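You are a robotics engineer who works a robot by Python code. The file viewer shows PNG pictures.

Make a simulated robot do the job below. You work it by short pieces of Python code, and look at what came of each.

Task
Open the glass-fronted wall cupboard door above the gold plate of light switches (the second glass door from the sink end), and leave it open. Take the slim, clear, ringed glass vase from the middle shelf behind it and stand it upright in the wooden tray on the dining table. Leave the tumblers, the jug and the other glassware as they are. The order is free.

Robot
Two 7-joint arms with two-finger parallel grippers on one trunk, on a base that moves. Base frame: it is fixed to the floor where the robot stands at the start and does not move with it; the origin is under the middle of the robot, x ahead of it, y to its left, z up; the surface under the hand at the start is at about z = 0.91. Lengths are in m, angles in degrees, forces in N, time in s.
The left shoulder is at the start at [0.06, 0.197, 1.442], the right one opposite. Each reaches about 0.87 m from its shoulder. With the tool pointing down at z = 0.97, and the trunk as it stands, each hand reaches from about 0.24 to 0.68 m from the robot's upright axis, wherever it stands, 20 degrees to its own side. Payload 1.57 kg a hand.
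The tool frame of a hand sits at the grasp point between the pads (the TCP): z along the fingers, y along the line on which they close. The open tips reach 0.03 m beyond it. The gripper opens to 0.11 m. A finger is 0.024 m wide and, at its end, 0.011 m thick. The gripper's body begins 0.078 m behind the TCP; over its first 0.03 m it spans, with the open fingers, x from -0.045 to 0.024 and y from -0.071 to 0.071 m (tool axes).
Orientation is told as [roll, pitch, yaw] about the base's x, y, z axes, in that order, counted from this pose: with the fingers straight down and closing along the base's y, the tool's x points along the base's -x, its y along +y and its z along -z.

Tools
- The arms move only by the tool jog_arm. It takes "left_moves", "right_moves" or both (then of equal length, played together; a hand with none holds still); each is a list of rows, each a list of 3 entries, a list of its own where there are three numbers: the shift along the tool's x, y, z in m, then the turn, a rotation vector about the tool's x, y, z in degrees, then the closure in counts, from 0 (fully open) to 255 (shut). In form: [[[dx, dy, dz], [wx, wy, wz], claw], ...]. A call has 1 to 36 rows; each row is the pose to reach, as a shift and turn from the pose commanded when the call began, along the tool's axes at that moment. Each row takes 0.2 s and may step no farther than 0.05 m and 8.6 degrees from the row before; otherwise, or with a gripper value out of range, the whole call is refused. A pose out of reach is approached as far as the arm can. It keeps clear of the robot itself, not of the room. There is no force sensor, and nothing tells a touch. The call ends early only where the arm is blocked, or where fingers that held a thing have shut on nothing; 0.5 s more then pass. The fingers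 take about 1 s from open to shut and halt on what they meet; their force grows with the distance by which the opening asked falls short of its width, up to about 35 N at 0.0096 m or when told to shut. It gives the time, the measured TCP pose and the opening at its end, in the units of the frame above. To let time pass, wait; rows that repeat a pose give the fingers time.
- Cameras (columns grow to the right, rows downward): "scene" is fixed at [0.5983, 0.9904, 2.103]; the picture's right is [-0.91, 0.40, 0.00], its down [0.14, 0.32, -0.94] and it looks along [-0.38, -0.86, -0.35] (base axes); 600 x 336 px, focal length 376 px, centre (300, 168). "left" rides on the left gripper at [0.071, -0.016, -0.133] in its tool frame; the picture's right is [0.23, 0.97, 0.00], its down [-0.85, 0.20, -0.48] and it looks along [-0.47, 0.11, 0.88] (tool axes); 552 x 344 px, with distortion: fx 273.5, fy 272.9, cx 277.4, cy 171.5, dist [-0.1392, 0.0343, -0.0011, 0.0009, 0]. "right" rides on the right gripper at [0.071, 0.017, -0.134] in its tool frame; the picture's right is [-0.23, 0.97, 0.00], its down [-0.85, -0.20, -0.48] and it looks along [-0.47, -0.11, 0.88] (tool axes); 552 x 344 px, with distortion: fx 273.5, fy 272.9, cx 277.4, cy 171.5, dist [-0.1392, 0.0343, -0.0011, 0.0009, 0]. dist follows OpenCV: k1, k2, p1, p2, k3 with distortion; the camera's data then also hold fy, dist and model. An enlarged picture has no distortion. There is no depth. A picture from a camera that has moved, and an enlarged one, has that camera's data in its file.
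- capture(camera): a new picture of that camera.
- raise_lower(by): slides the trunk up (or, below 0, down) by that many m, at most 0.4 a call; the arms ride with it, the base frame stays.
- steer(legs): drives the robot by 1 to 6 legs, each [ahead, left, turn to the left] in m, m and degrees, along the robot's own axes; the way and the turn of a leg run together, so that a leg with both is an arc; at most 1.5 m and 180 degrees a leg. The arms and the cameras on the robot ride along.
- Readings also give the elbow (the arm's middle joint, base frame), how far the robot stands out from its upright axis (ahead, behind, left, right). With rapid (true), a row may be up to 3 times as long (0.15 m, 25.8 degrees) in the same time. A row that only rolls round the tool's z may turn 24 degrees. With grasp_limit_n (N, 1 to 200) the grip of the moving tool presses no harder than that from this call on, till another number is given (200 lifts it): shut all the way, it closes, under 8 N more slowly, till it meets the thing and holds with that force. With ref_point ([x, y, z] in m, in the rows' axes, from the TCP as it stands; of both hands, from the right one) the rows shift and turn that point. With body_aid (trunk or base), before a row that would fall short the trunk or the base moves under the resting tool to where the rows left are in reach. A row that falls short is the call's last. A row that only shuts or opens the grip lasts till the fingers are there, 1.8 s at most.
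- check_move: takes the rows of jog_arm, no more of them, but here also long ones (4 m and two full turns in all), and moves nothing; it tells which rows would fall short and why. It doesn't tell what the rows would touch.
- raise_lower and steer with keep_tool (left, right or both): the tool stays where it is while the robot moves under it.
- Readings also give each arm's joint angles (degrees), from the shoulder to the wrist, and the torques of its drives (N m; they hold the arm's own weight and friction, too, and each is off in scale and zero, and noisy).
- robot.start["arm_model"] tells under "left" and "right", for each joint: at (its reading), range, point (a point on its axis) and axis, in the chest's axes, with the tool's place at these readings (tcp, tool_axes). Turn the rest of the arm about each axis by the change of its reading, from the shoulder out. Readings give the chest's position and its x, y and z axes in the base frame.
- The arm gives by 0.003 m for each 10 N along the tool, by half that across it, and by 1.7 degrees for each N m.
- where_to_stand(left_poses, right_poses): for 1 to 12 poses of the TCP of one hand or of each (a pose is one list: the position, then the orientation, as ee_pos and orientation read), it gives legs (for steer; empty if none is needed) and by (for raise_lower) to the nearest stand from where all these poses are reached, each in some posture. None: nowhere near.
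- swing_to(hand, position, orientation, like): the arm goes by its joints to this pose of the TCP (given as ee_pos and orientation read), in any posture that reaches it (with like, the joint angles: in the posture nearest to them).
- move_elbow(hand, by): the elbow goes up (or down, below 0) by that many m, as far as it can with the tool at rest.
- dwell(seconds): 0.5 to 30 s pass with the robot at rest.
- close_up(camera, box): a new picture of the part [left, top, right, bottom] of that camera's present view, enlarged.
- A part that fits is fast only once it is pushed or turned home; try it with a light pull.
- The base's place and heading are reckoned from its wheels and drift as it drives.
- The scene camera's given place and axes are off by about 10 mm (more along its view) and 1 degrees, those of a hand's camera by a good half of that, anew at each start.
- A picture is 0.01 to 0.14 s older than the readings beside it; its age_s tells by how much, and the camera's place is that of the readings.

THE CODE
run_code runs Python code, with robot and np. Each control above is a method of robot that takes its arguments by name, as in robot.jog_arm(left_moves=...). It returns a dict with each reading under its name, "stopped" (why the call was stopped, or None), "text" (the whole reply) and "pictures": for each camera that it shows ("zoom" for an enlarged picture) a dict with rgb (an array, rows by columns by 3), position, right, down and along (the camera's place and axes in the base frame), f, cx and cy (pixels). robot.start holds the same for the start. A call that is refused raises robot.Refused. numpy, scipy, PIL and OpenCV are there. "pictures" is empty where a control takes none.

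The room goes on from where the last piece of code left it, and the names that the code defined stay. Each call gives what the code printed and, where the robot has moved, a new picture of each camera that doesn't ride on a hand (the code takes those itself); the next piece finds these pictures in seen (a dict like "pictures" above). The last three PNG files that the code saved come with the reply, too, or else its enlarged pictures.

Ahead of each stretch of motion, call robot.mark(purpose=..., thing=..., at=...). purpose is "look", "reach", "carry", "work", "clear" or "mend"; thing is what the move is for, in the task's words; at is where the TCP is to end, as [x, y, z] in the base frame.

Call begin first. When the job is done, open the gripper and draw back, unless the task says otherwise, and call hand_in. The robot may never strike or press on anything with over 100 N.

Request:
begin()

```text
The code runs in /workdir/runs/start0.
clock: 0.0
left_ee_pos: [0.5329, 0.0419, 0.9976]
left_orientation: [0.1, 0.1, 0.0]
left_gripper_width: 0.11
left_joint angles: [-18.7, 73.9, -0.8, 76.1, 1.5, 30.0, 17.1]
left_joint torques: [-0.72, -17.13, -0.57, -3.6, -0.13, -0.07, 0.09]
left_elbow: [0.3548, 0.0982, 1.4955]
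right_ee_pos: [0.3675, -0.2616, 0.9981]
right_orientation: [0.2, 0.1, -0.1]
right_gripper_width: 0.1098
right_joint angles: [11.6, 62.3, -0.1, 120.7, -3.0, -3.2, -8.6]
right_joint torques: [-0.14, -12.84, -0.14, -0.76, 0.1, -0.09, -0.01]
right_elbow: [0.3454, -0.2555, 1.5554]
trunk travel left (down, up): [-0.937, 0.053]
robot x, y, heading: [-0.0011, 0.0018, -0.0]
stands out: [0.585, 0.328, 0.303, 0.332]
chest position: [0.0038, -0.0023, 1.441]
chest axes: [[1.0, 0.0, -0.0028], [0.0, 1.0, 0.001], [0.0028, -0.001, 1.0]]
at 0 s; pictures: scene
```

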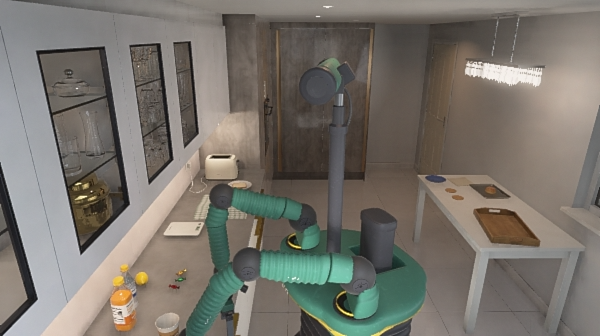

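```python
import json
from PIL import Image
print({k:(v if k!='pictures' else list(v.keys())) for k,v in robot.start.items()})
p=robot.start['pictures']['scene']
print({k:v for k,v in p.items() if k!='rgb'})
def save(p,name,s=1):
    im=Image.fromarray(np.asarray(p['rgb']).astype('uint8'))
    if s!=1: im=im.resize((int(im.width*s),int(im.height*s)),Image.LANCZOS)
    im.save(name)
r=robot.close_up(camera='scene',box=[0,0,300,336]); z=r['pictures']['zoom']; print({k:v for k,v in z.items() if k!='rgb'}, z['rgb'].shape); save(z,'a.png')
r=robot.capture(camera='left'); L0=r['pictures']['left']; save(L0,'l.png',2); print({k:v for k,v in L0.items() if k!='rgb'})
r=robot.capture(camera='right'); R0=r['pictures']['right']; save(R0,'r.png',2)
```

```text
{'stopped': None, 'text': 'clock: 0.0\nleft_ee_pos: [0.5329, 0.0419, 0.9976]\nleft_orientation: [0.1, 0.1, 0.0]\nleft_gripper_width: 0.11\nleft_joint angles: [-18.7, 73.9, -0.8, 76.1, 1.5, 30.0, 17.1]\nleft_joint torques: [-0.72, -17.13, -0.57, -3.6, -0.13, -0.07, 0.09]\nleft_elbow: [0.3548, 0.0982, 1.4955]\nright_ee_pos: [0.3675, -0.2616, 0.9981]\nright_orientation: [0.2, 0.1, -0.1]\nright_gripper_width: 0.1098\nright_joint angles: [11.6, 62.3, -0.1, 120.7, -3.0, -3.2, -8.6]\nright_joint torques: [-0.14, -12.84, -0.14, -0.76, 0.1, -0.09, -0.01]\nright_elbow: [0.3454, -0.2555, 1.5554]\ntrunk travel left (down, up): [-0.937, 0.053]\nrobot x, y, heading: [-0.0011, 0.0018, -0.0]\nstands out: [0.585, 0.328, 0.303, 0.332]\nchest position: [0.0038, -0.0023, 1.441]\nchest axes: [[1.0, 0.0, -0.0028], [0.0, 1.0, 0.001], [0.0028, -0.001, 1.0]]', 'clock': 0.0, 'left_ee_pos': [0.5329, 0.0419, 0.9976], 'left_orientation': [0.1, 0.1, 0.0], 'left_gripper_width': 0.11, 'left_joint angles': [-18.7, 73.9, -0.8, 76.1, 1.5, 30.0, 17.1], 'left_joint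 torques': [-0.72, -17.13, -0.57, -3.6, -0.13, -0.07, 0.09], 'left_elbow': [0.3548, 0.0982, 1.4955], 'right_ee_pos': [0.3675, -0.2616, 0.9981], 'right_orientation': [0.2, 0.1, -0.1], 'right_gripper_width': 0.1098, 'right_joint angles': [11.6, 62.3, -0.1, 120.7, -3.0, -3.2, -8.6], 'right_joint torques': [-0.14, -12.84, -0.14, -0.76, 0.1, -0.09, -0.01], 'right_elbow': [0.3454, -0.2555, 1.5554], 'trunk travel left (down, up)': [-0.937, 0.053], 'robot x, y, heading': [-0.0011, 0.0018, -0.0], 'stands out': [0.585, 0.328, 0.303, 0.332], 'chest position': [0.0038, -0.0023, 1.441], 'chest axes': [[1.0, 0.0, -0.0028], [0.0, 1.0, 0.001], [0.0028, -0.001, 1.0]], 'pictures': ['scene', 'right', 'left'], 'arm_model': {'left': {'at': [-18.69, 73.88, -0.82, 76.08, 1.52, 29.96, 17.15], 'range': [[-129.0, 129.0], [-18.0, 155.0], [-147.0, 147.0], [2.0, 147.0], [-164.0, 164.0], [-115.0, 115.0], [-172.0, 172.0]], 'point': [[0.0563, 0.1986, -0.0991], [0.056, 0.1987, 0.0009], [0.1407, 0.17, 0.0271], [0.348, 0.1004, 0.054], [0.4246, 0.0758, -0.0137], [0.5259, 0.0446, -0.1955], [0.5262, 0.0446, -0.2655]], 'axis': [[-0.0028, 0.001, 1.0], [0.3205, 0.9472, -0.0001], [-0.9092, 0.3076, -0.2804], [0.3167, 0.9484, 0.0137], [-0.481, 0.1481, 0.8641], [0.2948, 0.9555, 0.0004], [-0.0045, 0.001, 1.0]], 'slides': [False, False, False, False, False, False, False], 'tcp': [0.5269, 0.0444, -0.4385], 'tool_axes': [[-1.0, 0.0, -0.0045], [0.0, 1.0, -0.001], [0.0045, -0.001, -1.0]]}, 'right': {'at': [11.6, 62.35, -0.12, 120.75, -3.02, -3.2, -8.64], 'range': [[-129.0, 129.0], [-18.0, 155.0], [-147.0, 147.0], [2.0, 147.0], [-164.0, 164.0], [-115.0, 115.0], [-172.0, 172.0]], 'point': [[0.0563, -0.1958, -0.0987], [0.056, -0.1957, 0.0013], [0.1367, -0.2123, 0.0448], [0.3413, -0.2543, 0.1149], [0.371, -0.2607, 0.0142], [0.3604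, -0.259, -0.1959], [0.3607, -0.259, -0.2659]], 'axis': [[0.0028, -0.001, -1.0], [0.2011, 0.9796, -0.0004], [0.8664, -0.1776, 0.4667], [0.202, 0.9794, -0.0024], [-0.0505, 0.008, -0.9987], [0.1503, 0.9886, 0.0003], [0.0046, -0.0004, -1.0]], 'slides': [False, False, False, False, False, False, False], 'tcp': [0.3615, -0.2591, -0.4389], 'tool_axes': [[-1.0, 0.0001, -0.0046], [0.0001, 1.0, -0.0004], [0.0046, -0.0004, -1.0]]}}}
{'position': array([0.5983, 0.9904, 2.103 ]), 'right': array([-0.9146,  0.4045,  0.    ]), 'down': array([ 0.1403,  0.3172, -0.9379]), 'along': array([-0.3793, -0.8578, -0.3468]), 'f': 375.9, 'cx': 300.0, 'cy': 168.0, 'age_s': 0.03}
{'position': array([0.5983, 0.9904, 2.103 ]), 'right': array([-0.9146,  0.4045,  0.    ]), 'down': array([ 0.1403,  0.3172, -0.9379]), 'along': array([-0.3793, -0.8578, -0.3468]), 'f': 375.9, 'cx': 300.0, 'cy': 168.0, 'age_s': 0.03} (336, 600, 3)
{'position': array([0.4627, 0.0254, 1.1322]), 'right': array([-0.228 ,  0.9736,  0.0018]), 'down': array([0.8554, 0.1994, 0.478 ]), 'along': array([ 0.4651,  0.1105, -0.8784]), 'f': 273.5, 'cx': 277.4, 'cy': 171.5, 'fy': 272.9, 'dist': array([-0.1392,  0.0343, -0.0011,  0.0009,  0.    ]), 'model': 'radial', 'age_s': 0.054}
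at 0 s; pictures: a.png, l.png, r.png
```

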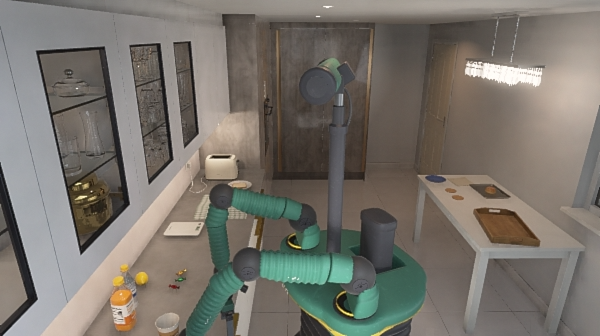

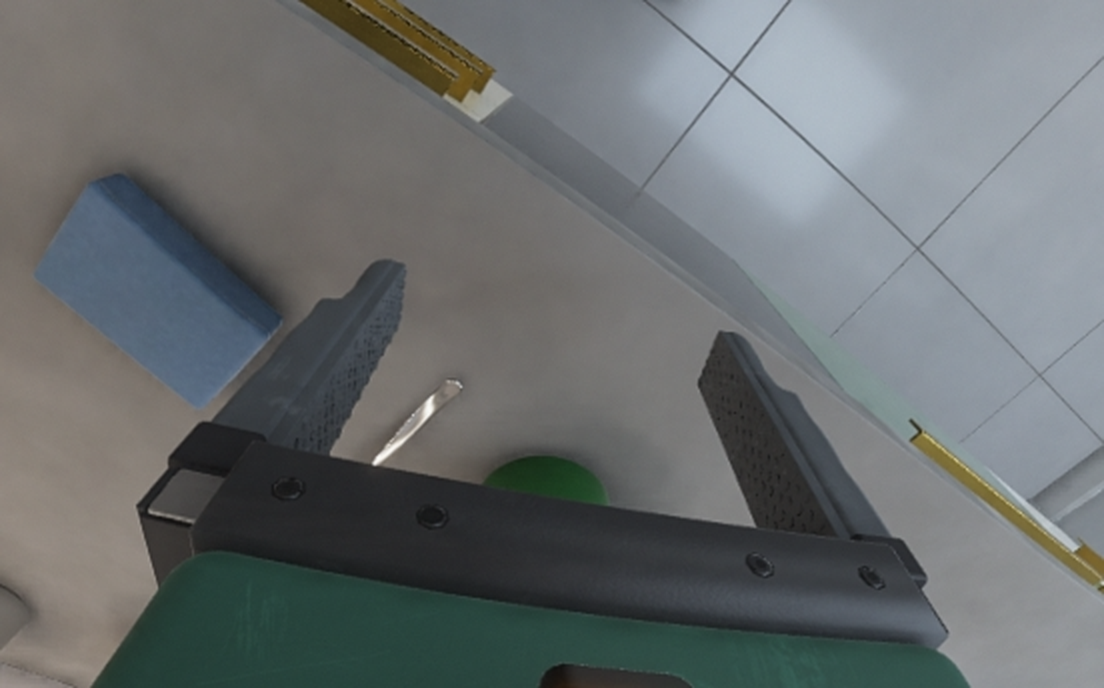

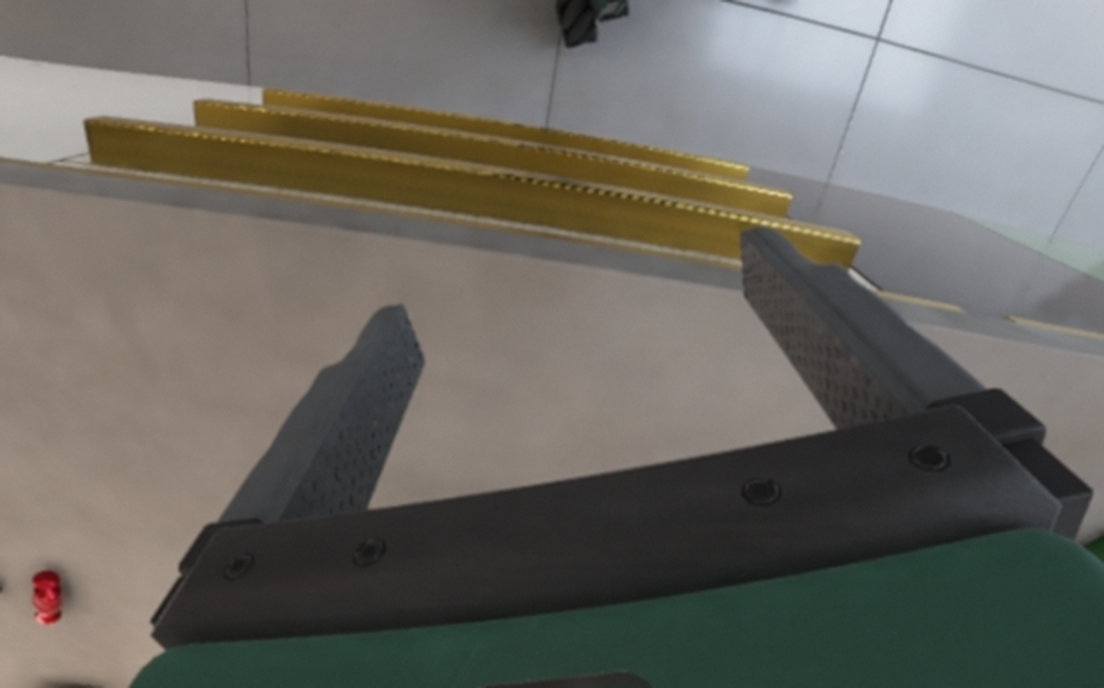

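```python
def zoom(cam,box,name=None,s=2):
    z=robot.close_up(camera=cam,box=box)['pictures']['zoom']
    if name: save(z,name,s)
    return z
z1=zoom('scene',[0,30,200,142],'a.png'); print({k:v for k,v in z1.items() if k!='rgb'},z1['rgb'].shape)
z2=zoom('scene',[0,110,200,222],'b.png')
z3=zoom('scene',[0,200,240,336],'c.png')
```

```text
{'position': array([0.5983, 0.9904, 2.103 ]), 'right': array([-0.9146,  0.4045,  0.    ]), 'down': array([ 0.1403,  0.3172, -0.9379]), 'along': array([-0.3793, -0.8578, -0.3468]), 'f': 1127.7, 'cx': 900.0, 'cy': 414.0, 'age_s': 0.03} (336, 600, 3)
at 0 s; pictures: a.png, b.png, c.png
```

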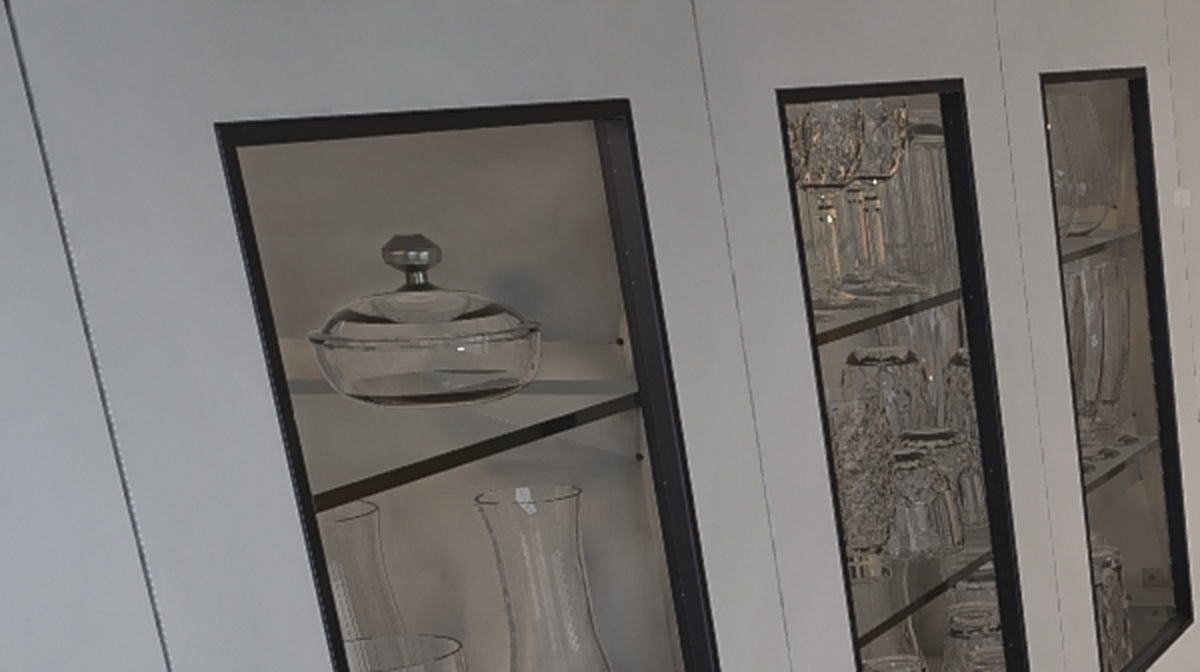

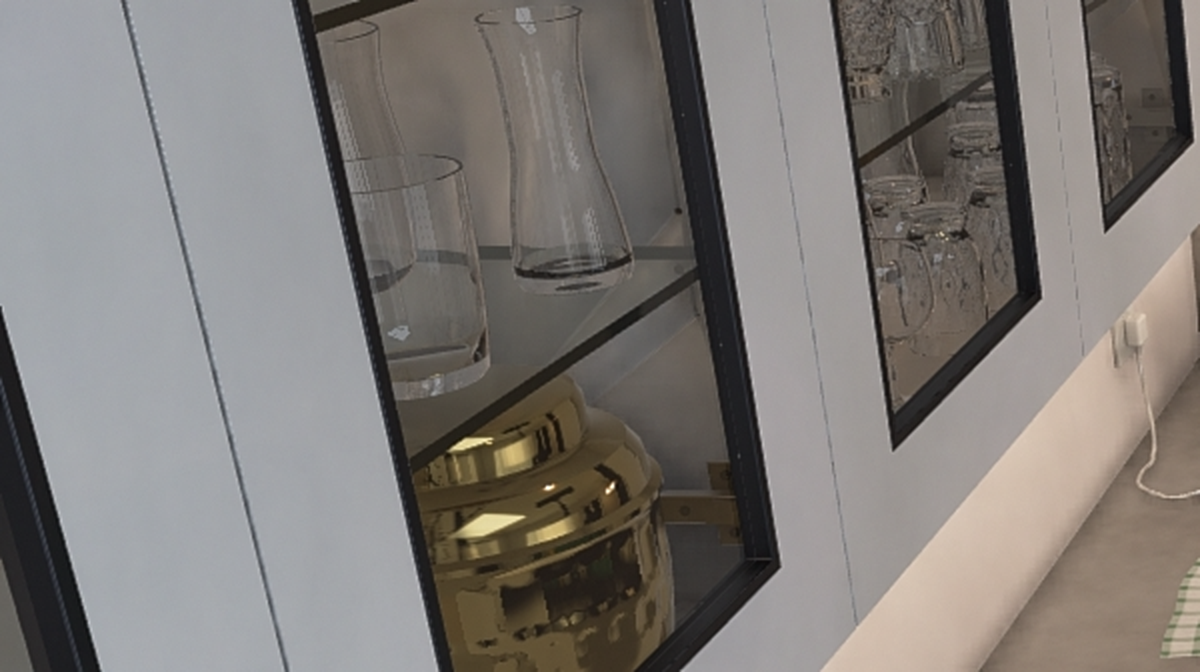

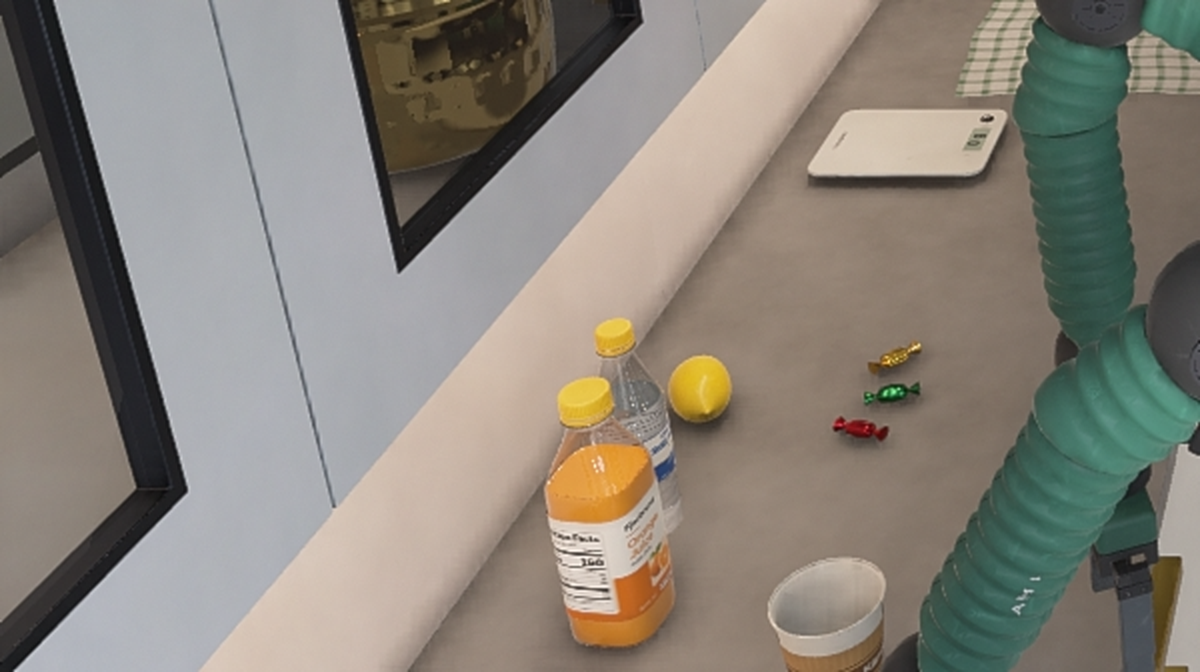

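```python
z4=zoom('scene',[40,100,140,156],'a.png')
z5=zoom('scene',[40,140,140,196],'b.png')
z6=zoom('scene',[400,160,600,272],'c.png')
```

```text
at 0 s; pictures: a.png, b.png, c.png
```

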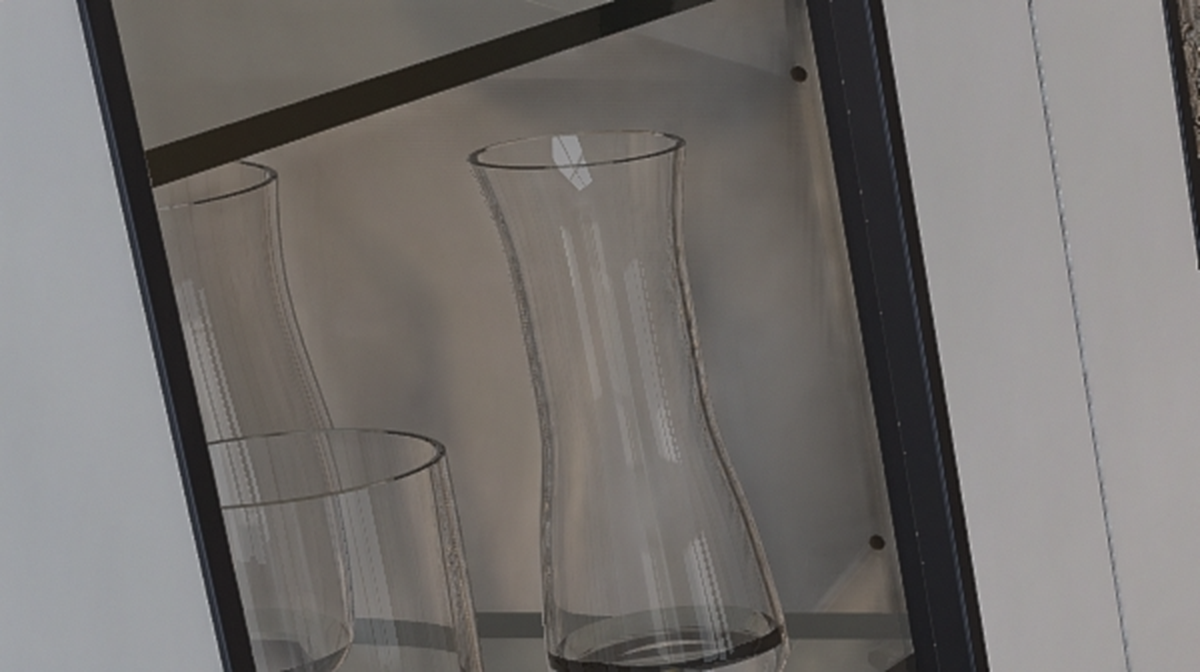

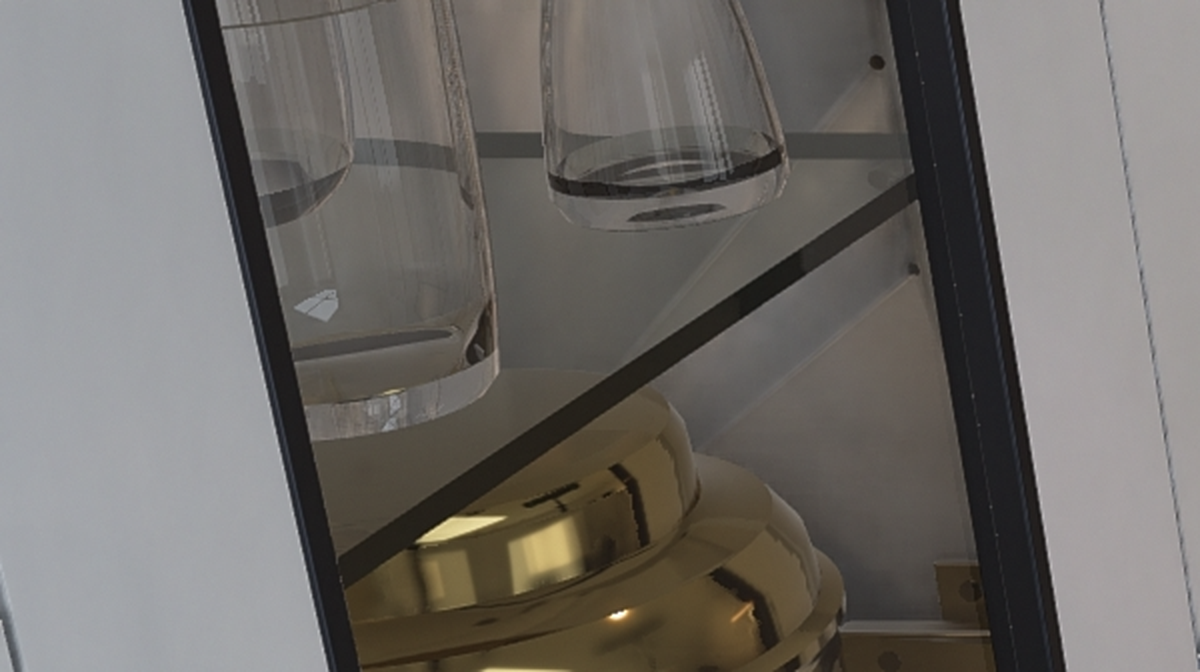

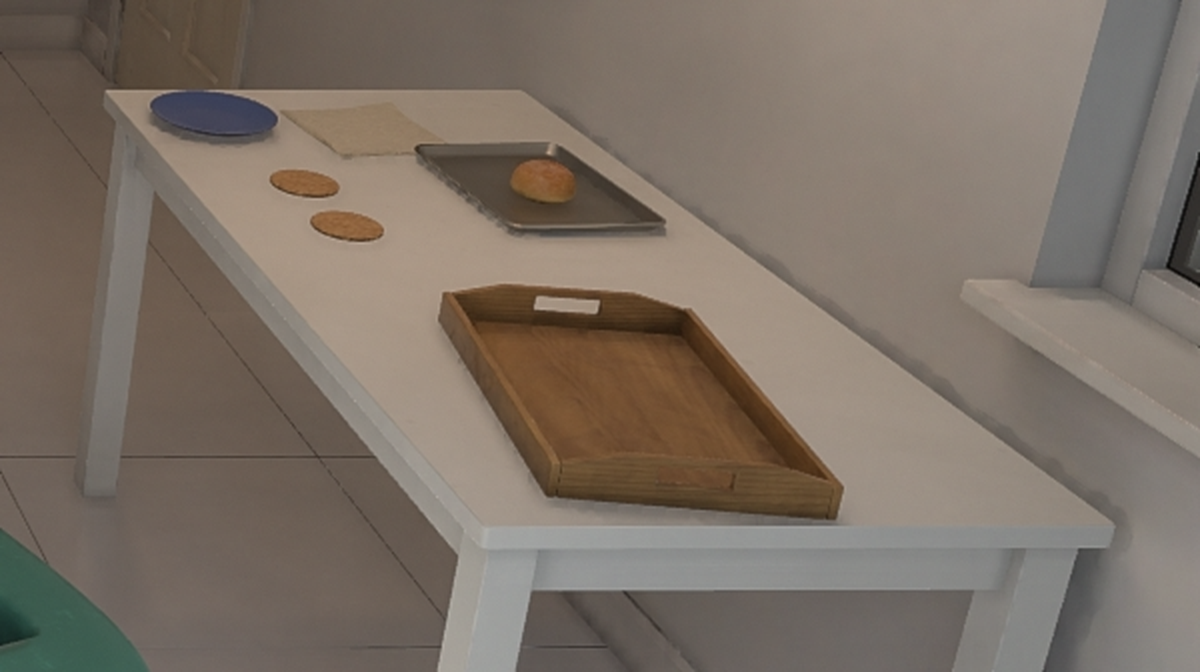

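```python
import cv2
from scipy.spatial.transform import Rotation as Rot
S=robot.start['pictures']['scene']
def ray(p,u,v):
    if 'dist' in p and p.get('dist') is not None:
        K=np.array([[p['f'],0,p['cx']],[0,p.get('fy',p['f']),p['cy']],[0,0,1.]])
        x,y=cv2.undistortPointsIter(np.array([[[u,v]]],float),K,np.array(p['dist'],float),None,None,(3,100,1e-9))[0,0]
    else:
        x=(u-p['cx'])/p['f']; y=(v-p['cy'])/p.get('fy',p['f'])
    d=np.array(p['along'])+x*np.array(p['right'])+y*np.array(p['down'])
    return np.array(p['position'],float),d/np.linalg.norm(d)
def hit(p,u,v,n,c):
    o,d=ray(p,u,v); n=np.array(n,float); return o+d*(c-n@o)/(n@d)
uu=np.array([0.9146,-0.4045,0]); vv=np.array([0.4045,0.9146,0]); zz=np.array([0,0,1.])
M=np.array([uu,vv,zz])
np.set_printoptions(precision=4,suppress=True)
print('cam',M@S['position'])
print('wall base',M@hit(z3,410/2,668/2,zz,.91),M@hit(z3,880/2,5/2,zz,.91))
print('counter front',M@hit(S,248,330,zz,.91),M@hit(S,263,182,zz,.91))
print('counter front hand', M@hit(R0,20/2,183/2,zz,.91),M@hit(R0,1080/2,360/2,zz,.91),M@hit(L0,290/2,5/2,zz,.91),M@hit(L0,1090/2,600/2,zz,.91))
for U in (0.6,0.65,0.7):
    print(U,[ (M@hit(z3,a/2,b/2,uu,U)) for a,b in [(333,508),(705,69),(186,490),(398,272),(642,22)]], M@hit(z2,1083/2,355/2,uu,U))
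print('table legs floor',M@hit(z6,98/2,497/2,zz,0),M@hit(S,470,331,zz,0))
for h in(0.72,0.75):
  print('table',[M@hit(z6,a/2,b/2,zz,h) for a,b in [(105,91),(522,91),(482,527),(1114,526)]])
  print('tray',[M@hit(z6,a/2,b/2,zz,h) for a,b in [(440,320),(548,497),(836,519)]])
z7=zoom('scene',[0,150,100,206],'a.png')
z8=zoom('scene',[0,200,150,284],'b.png')
z9=zoom('scene',[0,252,150,336],'c.png')
```

```text
cam [0.1466 1.1478 2.103 ]
wall base [ 1.0484 -0.0759  0.91  ] [ 1.0484 -1.3746  0.91  ]
counter front [ 0.3665 -0.1047  0.91  ] [ 0.4545 -1.7432  0.91  ]
counter front hand [ 0.4527 -0.3341  0.91  ] [0.4471 0.1974 0.91  ] [0.4547 0.1199 0.91  ] [0.4433 0.7433 0.91  ]
0.6 [array([0.6   , 0.5519, 1.6025]), array([0.6   , 0.178 , 1.6032]), array([0.6   , 0.6173, 1.6652]), array([0.6   , 0.4819, 1.6651]), array([0.6   , 0.2419, 1.6644])] [ 0.6    -0.188   1.6044]
0.65 [array([0.65  , 0.4862, 1.5473]), array([0.65 , 0.071, 1.548]), array([0.65  , 0.5588, 1.6169]), array([0.65  , 0.4085, 1.6168]), array([0.65 , 0.142, 1.616])] [ 0.65   -0.3353  1.5494]
0.7 [array([0.7   , 0.4204, 1.4922]), array([ 0.7   , -0.0359,  1.4929]), array([0.7   , 0.5002, 1.5686]), array([0.7   , 0.3351, 1.5685]), array([0.7   , 0.042 , 1.5677])] [ 0.7    -0.4826  1.4944]
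table legs floor [-1.0732 -2.2773  0.    ] [-1.1156 -1.0502  0.    ]
table [array([-1.0387, -2.3842,  0.72  ]), array([-1.7399, -2.3842,  0.72  ]), array([-1.0685, -1.0415,  0.72  ]), array([-1.7799, -1.0435,  0.72  ])]
tray [array([-1.24 , -1.547,  0.72 ]), array([-1.1728, -1.1046,  0.72  ]), array([-1.476, -1.058,  0.72 ])]
table [array([-1.013 , -2.3076,  0.75  ]), array([-1.699 , -2.3076,  0.75  ]), array([-1.0422, -0.994 ,  0.75  ]), array([-1.7381, -0.996 ,  0.75  ])]
tray [array([-1.2099, -1.4885,  0.75  ]), array([-1.1442, -1.0558,  0.75  ]), array([-1.4408, -1.0102,  0.75  ])]
at 0 s; pictures: a.png, b.png, c.png
```

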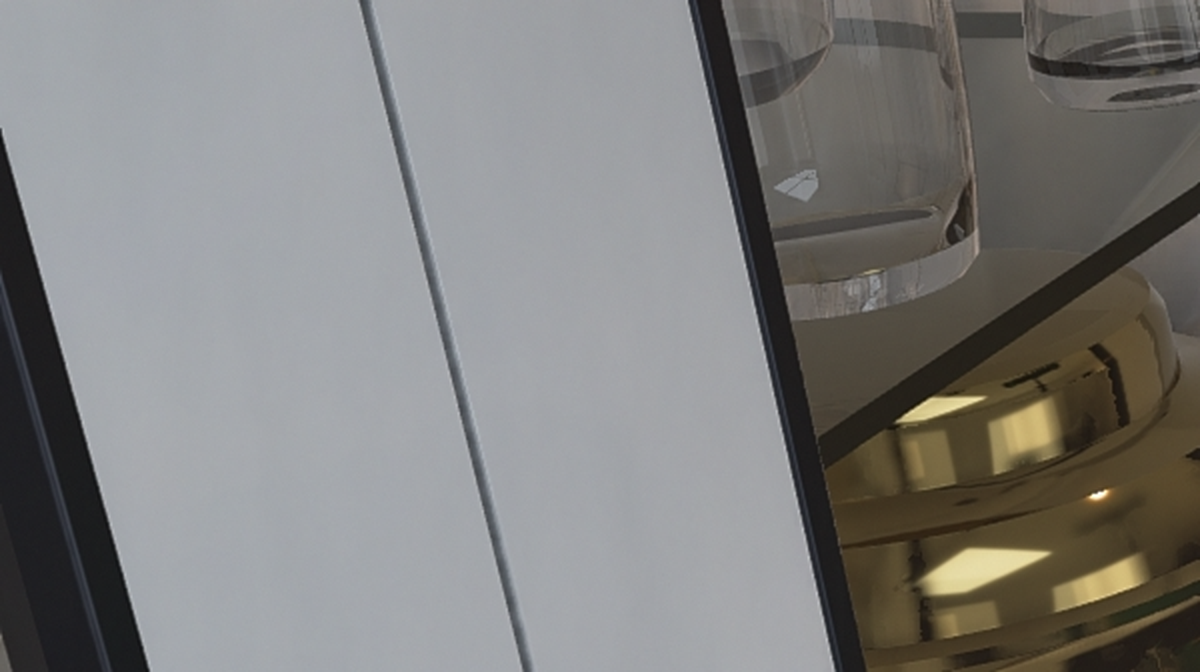

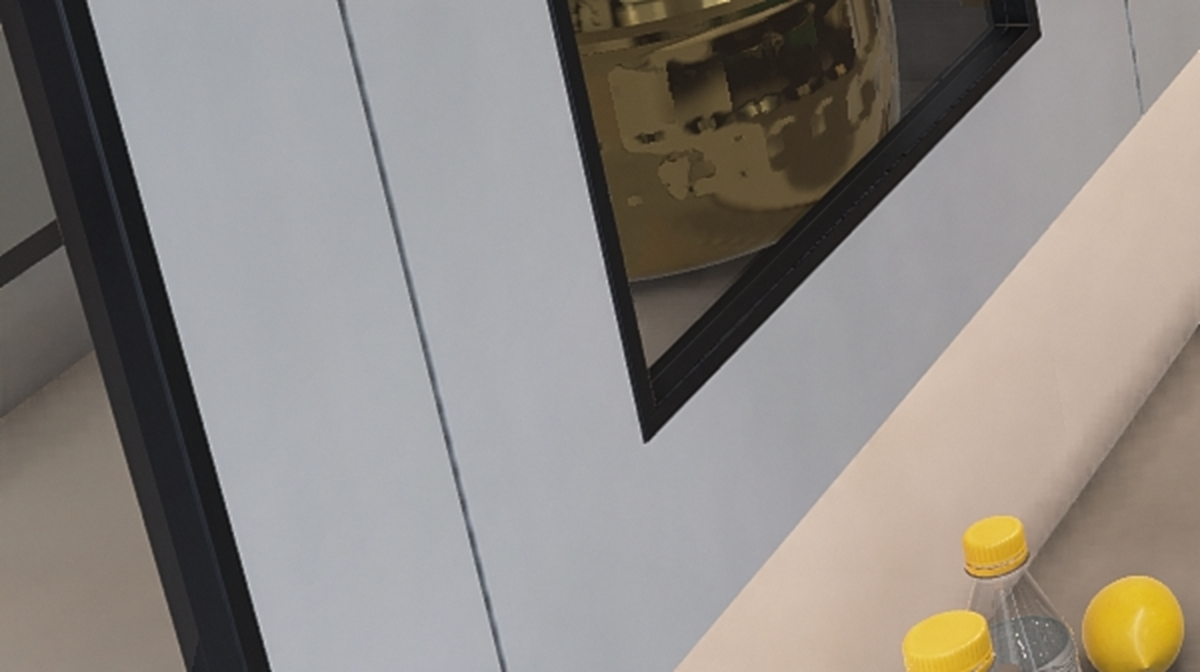

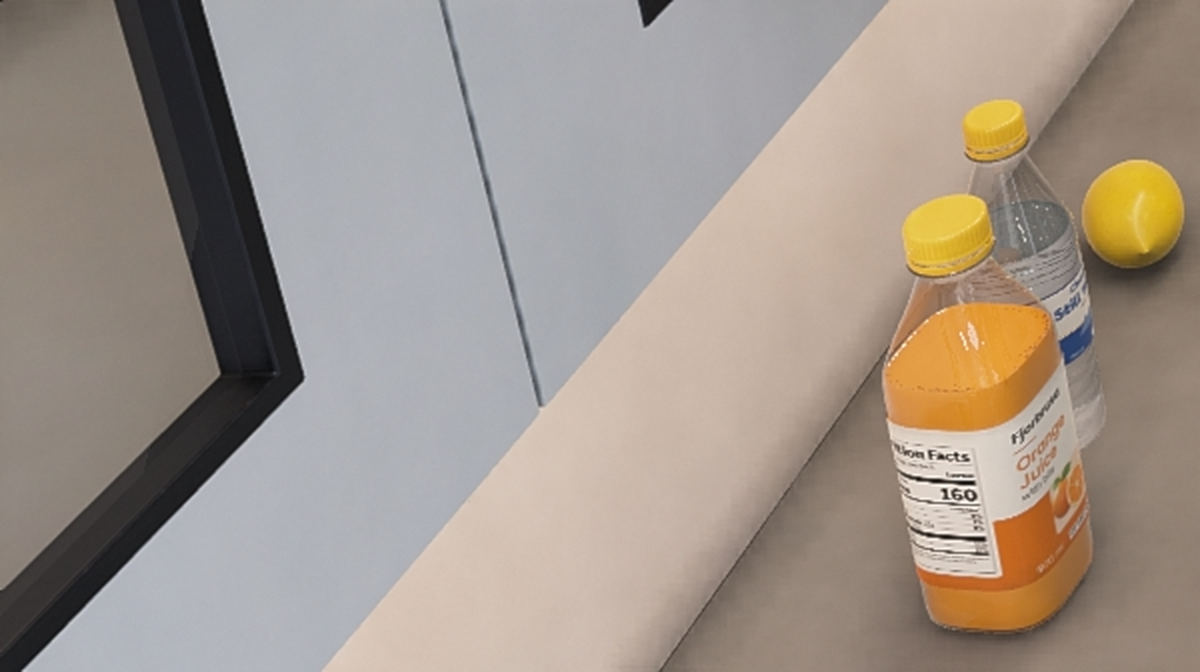

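```python
from scipy.spatial.transform import Slerp
RT0=np.diag([-1.,1,-1])
last=dict(robot.start)
def o2R(o): return Rot.from_euler('xyz',o,degrees=True).as_matrix()@RT0
def R2o(R): return Rot.from_matrix(R@RT0.T).as_euler('xyz',degrees=True)
def pose(h):  # room axes
    return M@np.array(last[h+'_ee_pos']), M@o2R(last[h+'_orientation'])
M=Rot.from_euler('z',np.degrees(np.arctan2(.4045,.9146)),degrees=True).as_matrix(); uu,vv=M[0],M[1]; print(M)
def toolR(yaw,elev,roll=0):
    # room axes: yaw from +U towards +V, elev of the fingers above level, roll about the fingers (0: camera below)
    return Rot.from_euler('z',yaw,degrees=True).as_matrix()@Rot.from_euler('y',-90-elev,degrees=True).as_matrix()@RT0@Rot.from_euler('z',roll,degrees=True).as_matrix()
def rows_from(h,poses,claws):
    p0,R0_=pose(h); rows=[]
    for (p,R),c in zip(poses,claws):
        rows.append([list(map(float,R0_.T@(p-p0))),list(map(float,Rot.from_matrix(R0_.T@R).as_rotvec(degrees=True))),int(round(c))])
    return rows
def steps(poses,start):
    ps=[start]+list(poses)
    return max(np.linalg.norm(a[0]-b[0]) for a,b in zip(ps,ps[1:])), max(np.degrees(Rot.from_matrix(a[1].T@b[1]).magnitude()) for a,b in zip(ps,ps[1:]))
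def bez(P,t):
    P=[np.array(p,float) for p in P]
    while len(P)>1: P=[a*(1-t)+b*t for a,b in zip(P,P[1:])]
    return P[0]
def ease(n,k=0.5):
    t=np.arange(1,n+1)/n; return (1-k)*t+k*(3*t**2-2*t**3)
def path(h,pts,R1,n,k=0.5,rot=lambda t:t):
    p0,R0_=pose(h); sl=Slerp([0,1],Rot.from_matrix([R0_,R1]))
    return [(bez([p0]+list(pts),t),sl(min(1,max(0,rot(t)))).as_matrix()) for t in ease(n,k)]
def upd(r):
    global last
    last=dict(r); print('stopped:',r['stopped'],'clock',r['clock'])
    for h in('left','right'):
        p,R=pose(h); print(h,'p',p,'z',R[:,2],'x',R[:,0],'w',r[h+'_gripper_width'],'\n  q',r[h+'_joint angles'],'\n  tq',r[h+'_joint torques'],'elbow',M@np.array(r[h+'_elbow']))
    b=r['robot x, y, heading']; print('base',M@np.array([b[0],b[1],0]),b[2]+23.86,'chest',r['chest position'],'out',r['stands out'])
AM=robot.start['arm_model']
def fk(h,q):
    m=AM[h]; T=np.eye(4); pts=[];axs=[]
    for i in range(7):
        a=np.array(m['axis'][i]); a/=np.linalg.norm(a); p=np.array(m['point'][i])
        pts.append(T[:3,:3]@p+T[:3,3]); axs.append(T[:3,:3]@a)
        Ri=Rot.from_rotvec(a*np.radians(q[i]-m['at'][i])).as_matrix(); Ti=np.eye(4); Ti[:3,:3]=Ri; Ti[:3,3]=p-Ri@p; T=T@Ti
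    return T[:3,:3]@np.array(m['tcp'])+T[:3,3], T[:3,:3]@np.array(m['tool_axes']).T, np.array(pts),np.array(axs)
upd(robot.start)
P=path('left',[[0.47,0.30,1.13],[0.48,0.40,1.27]],toolR(10,-5),16)
print(steps(P,pose('left')))
print(robot.check_move(left_moves=rows_from('left',P,[0]*len(P)))['text'])
```

```text
[[ 0.9145 -0.4045  0.    ]
 [ 0.4045  0.9145  0.    ]
 [ 0.      0.      1.    ]]
stopped: None clock 0.0
left p [0.4704 0.2539 0.9976] z [-0.0023  0.0009 -1.    ] x [-0.9145 -0.4045  0.0017] w 0.11 
  q [-18.7, 73.9, -0.8, 76.1, 1.5, 30.0, 17.1] 
  tq [-0.72, -17.13, -0.57, -3.6, -0.13, -0.07, 0.09] elbow [0.2848 0.2333 1.4955]
right p [ 0.4419 -0.0906  0.9981] z [-0.003   0.0025 -1.    ] x [-0.9153 -0.4029  0.0017] w 0.1098 
  q [11.6, 62.3, -0.1, 120.7, -3.0, -3.2, -8.6] 
  tq [-0.14, -12.84, -0.14, -0.76, 0.1, -0.09, -0.01] elbow [ 0.4192 -0.094   1.5554]
base [-0.0017  0.0012  0.    ] 23.86 chest [0.0038, -0.0023, 1.441] out [0.585, 0.328, 0.303, 0.332]
(np.float64(0.02428480389295839), np.float64(6.699301699402598))
every row is in reach
at 0 s; pictures: scene
```

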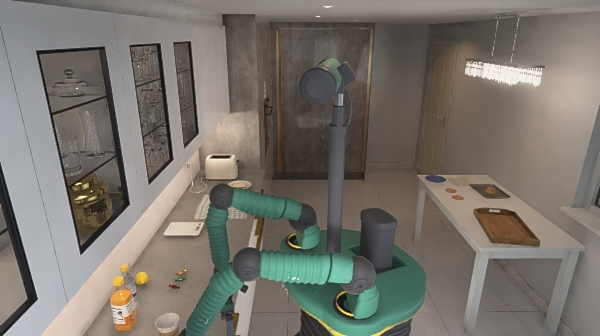

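```python
def mark(purpose,thing,p): robot.mark(purpose=purpose,thing=thing,at=[float(x) for x in M.T@np.array(p)])
mark('reach','glass-fronted wall cupboard door',P[-1][0])
upd(robot.jog_arm(left_moves=rows_from('left',P,[0]*len(P))))
def cap(cam,name=None,flip=False,s=2):
    p=robot.capture(camera=cam)['pictures'][cam]
    if name:
        if flip: save({'rgb':p['rgb'][::-1,::-1]},name,s)
        else: save(p,name,s)
    return p
L1=cap('left','l.png')
```

```text
stopped: None clock 4.3
left p [0.4775 0.4009 1.2718] z [ 0.9814  0.1721 -0.0853] x [-0.0831 -0.0199 -0.9963] w 0.11 
  q [-7.7, 53.9, -14.4, 127.7, -15.4, -88.9, 11.3] 
  tq [-0.94, -13.96, -2.11, -1.45, 0.12, -1.33, 0.08] elbow [0.2345 0.2895 1.5977]
right p [ 0.4408 -0.0899  0.9987] z [-0.003   0.0025 -1.    ] x [-0.9153 -0.4029  0.0017] w 0.1098 
  q [11.7, 62.5, -0.1, 120.6, -3.1, -3.0, -8.7] 
  tq [-0.11, -12.73, -0.55, -0.61, 0.07, -0.08, -0.03] elbow [ 0.4192 -0.094   1.5554]
base [-0.0017  0.0012  0.    ] 23.86 chest [0.005, 0.0001, 1.4425] out [0.645, 0.328, 0.303, 0.332]
at 4 s; pictures: scene, l.png
```

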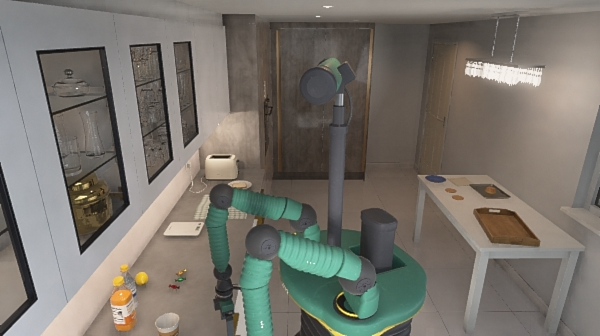

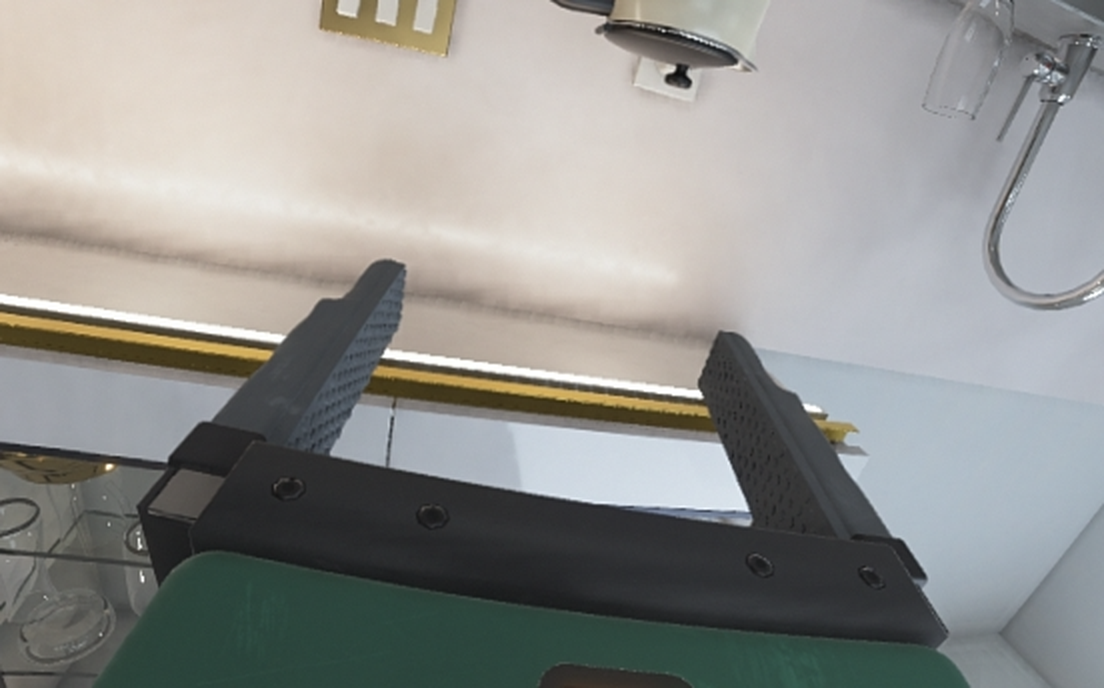

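```python
def tri(obs):
    A=np.zeros((3,3));b=np.zeros(3); rs=[ray(*o) for o in obs]
    for o,d in rs:
        Q=np.eye(3)-np.outer(d,d);A+=Q;b+=Q@o
    x=np.linalg.solve(A,b)
    return M@x,[round(float(np.linalg.norm(np.cross(x-o,d))),4) for o,d in rs]
print('plate',M@hit(L1,319/2,30/2,uu,1.05),M@hit(L1,447/2,56/2,uu,1.05))
print('corner',tri([(L1,394/2,398/2),(z9,542/2,407/2)]))
def zoomf(cam,box,name):
    z=robot.close_up(camera=cam,box=box)['pictures']['zoom']; z=flip(z); save(z,name,2); return z
def flip(z):
    z=dict(z); H,W=z['rgb'].shape[:2]; z['rgb']=z['rgb'][::-1,::-1]; z['right']=-np.array(z['right']); z['down']=-np.array(z['down']); z['cx']=W-z['cx']; z['cy']=H-z['cy']
    if 'dist' in z: z['dist']=np.array(z['dist'])*[1,1,-1,-1,1]
    return z
y1=zoomf('left',[140,160,250,228],'a.png')
y2=zoomf('left',[360,175,470,243],'b.png')
y3=zoomf('left',[0,220,200,344],'c.png')
```

```text
plate [1.05   0.2147 1.181 ] [1.05   0.3601 1.179 ]
corner (array([0.7385, 0.3625, 1.4493]), [0.005, 0.005])
at 4 s; pictures: a.png, b.png, c.png
```

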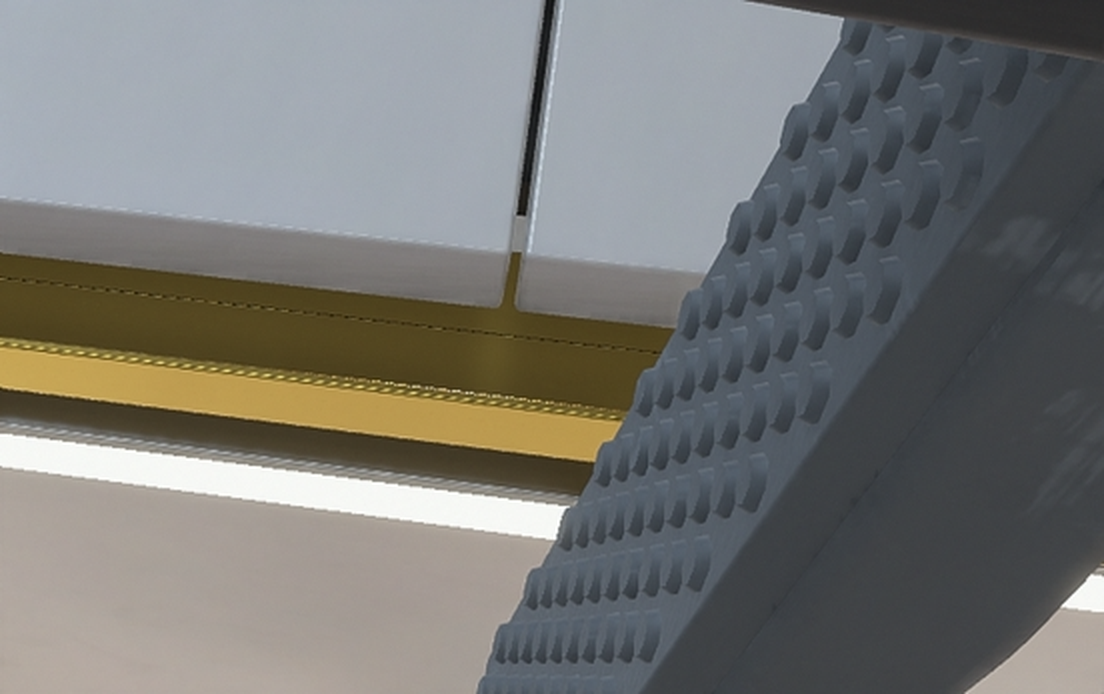

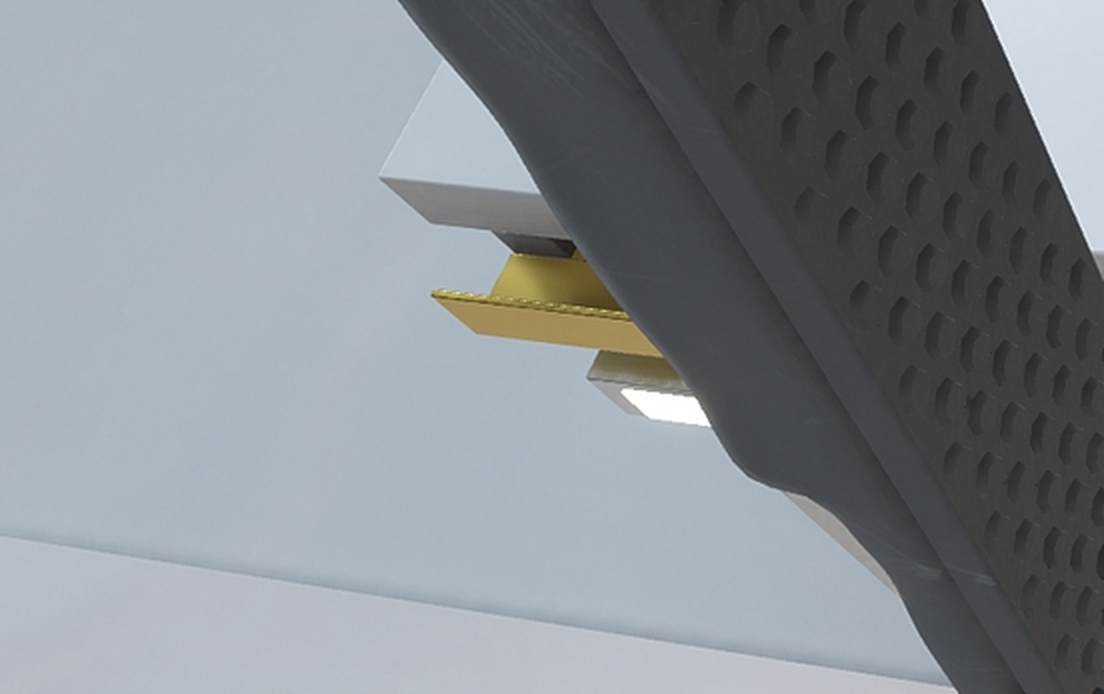

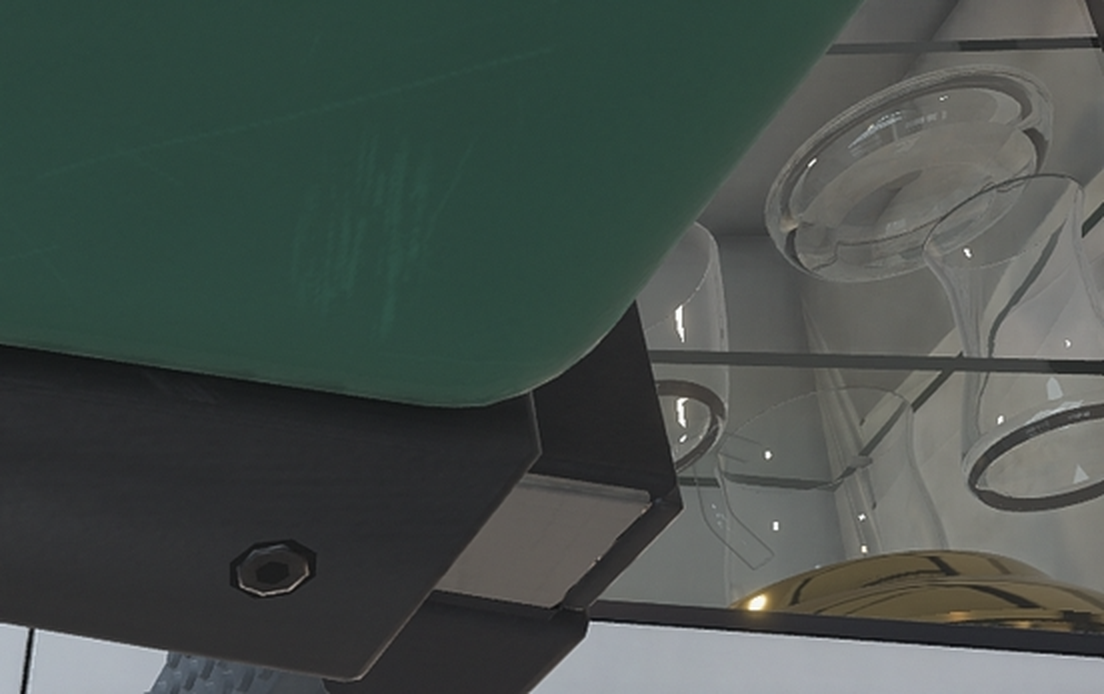

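```python
def H(p,a,b,n,c): return M@hit(p,a/2,b/2,n,c)
print(tri([(y1,517/2,255/2),(z9,542/2,407/2)]))
U0=0.7385
c=H(y2,380,177,uu,U0); print('end corner',c)
print('edge pts',H(y1,0,198,uu,U0),H(y1,510,254,uu,U0),H(y1,700,272,uu,U0),H(y2,535,192,uu,U0))
for nm,(a,b) in dict(doorback=(431,222),side1=(492,233),side2=(512,253),vlow=(492,293),liptop=(433,290),lipbot=(432,295),lipback=(477,334),led=(588,379),ledtop=(600,351),ledback=(628,413)).items():
    print(nm,H(y2,a,b,vv,c[1]+0.001)-c)
y4=zoomf('left',[395,195,445,230],'a.png')
y5=zoomf('left',[0,130,150,250],'b.png')
y6=zoomf('left',[170,175,225,215],'c.png')
```

```text
(array([0.734 , 0.3653, 1.4547]), [0.0075, 0.0075])
end corner [0.7385 0.8711 1.4716]
edge pts [0.7385 0.45   1.4653] [0.7385 0.3608 1.4636] [0.7385 0.3299 1.4636] [0.7385 0.8247 1.4713]
doorback [0.0184 0.001  0.0003]
side1 [0.0349 0.001  0.0092]
side2 [0.0428 0.001  0.0087]
vlow [ 0.0432  0.001  -0.0035]
liptop [ 0.028   0.001  -0.0133]
lipbot [ 0.0285  0.001  -0.0145]
lipback [ 0.0451  0.001  -0.0149]
led [ 0.0819  0.001  -0.0043]
ledtop [0.0812 0.001  0.0043]
ledback [ 0.099   0.001  -0.0043]
at 4 s; pictures: a.png, b.png, c.png
```

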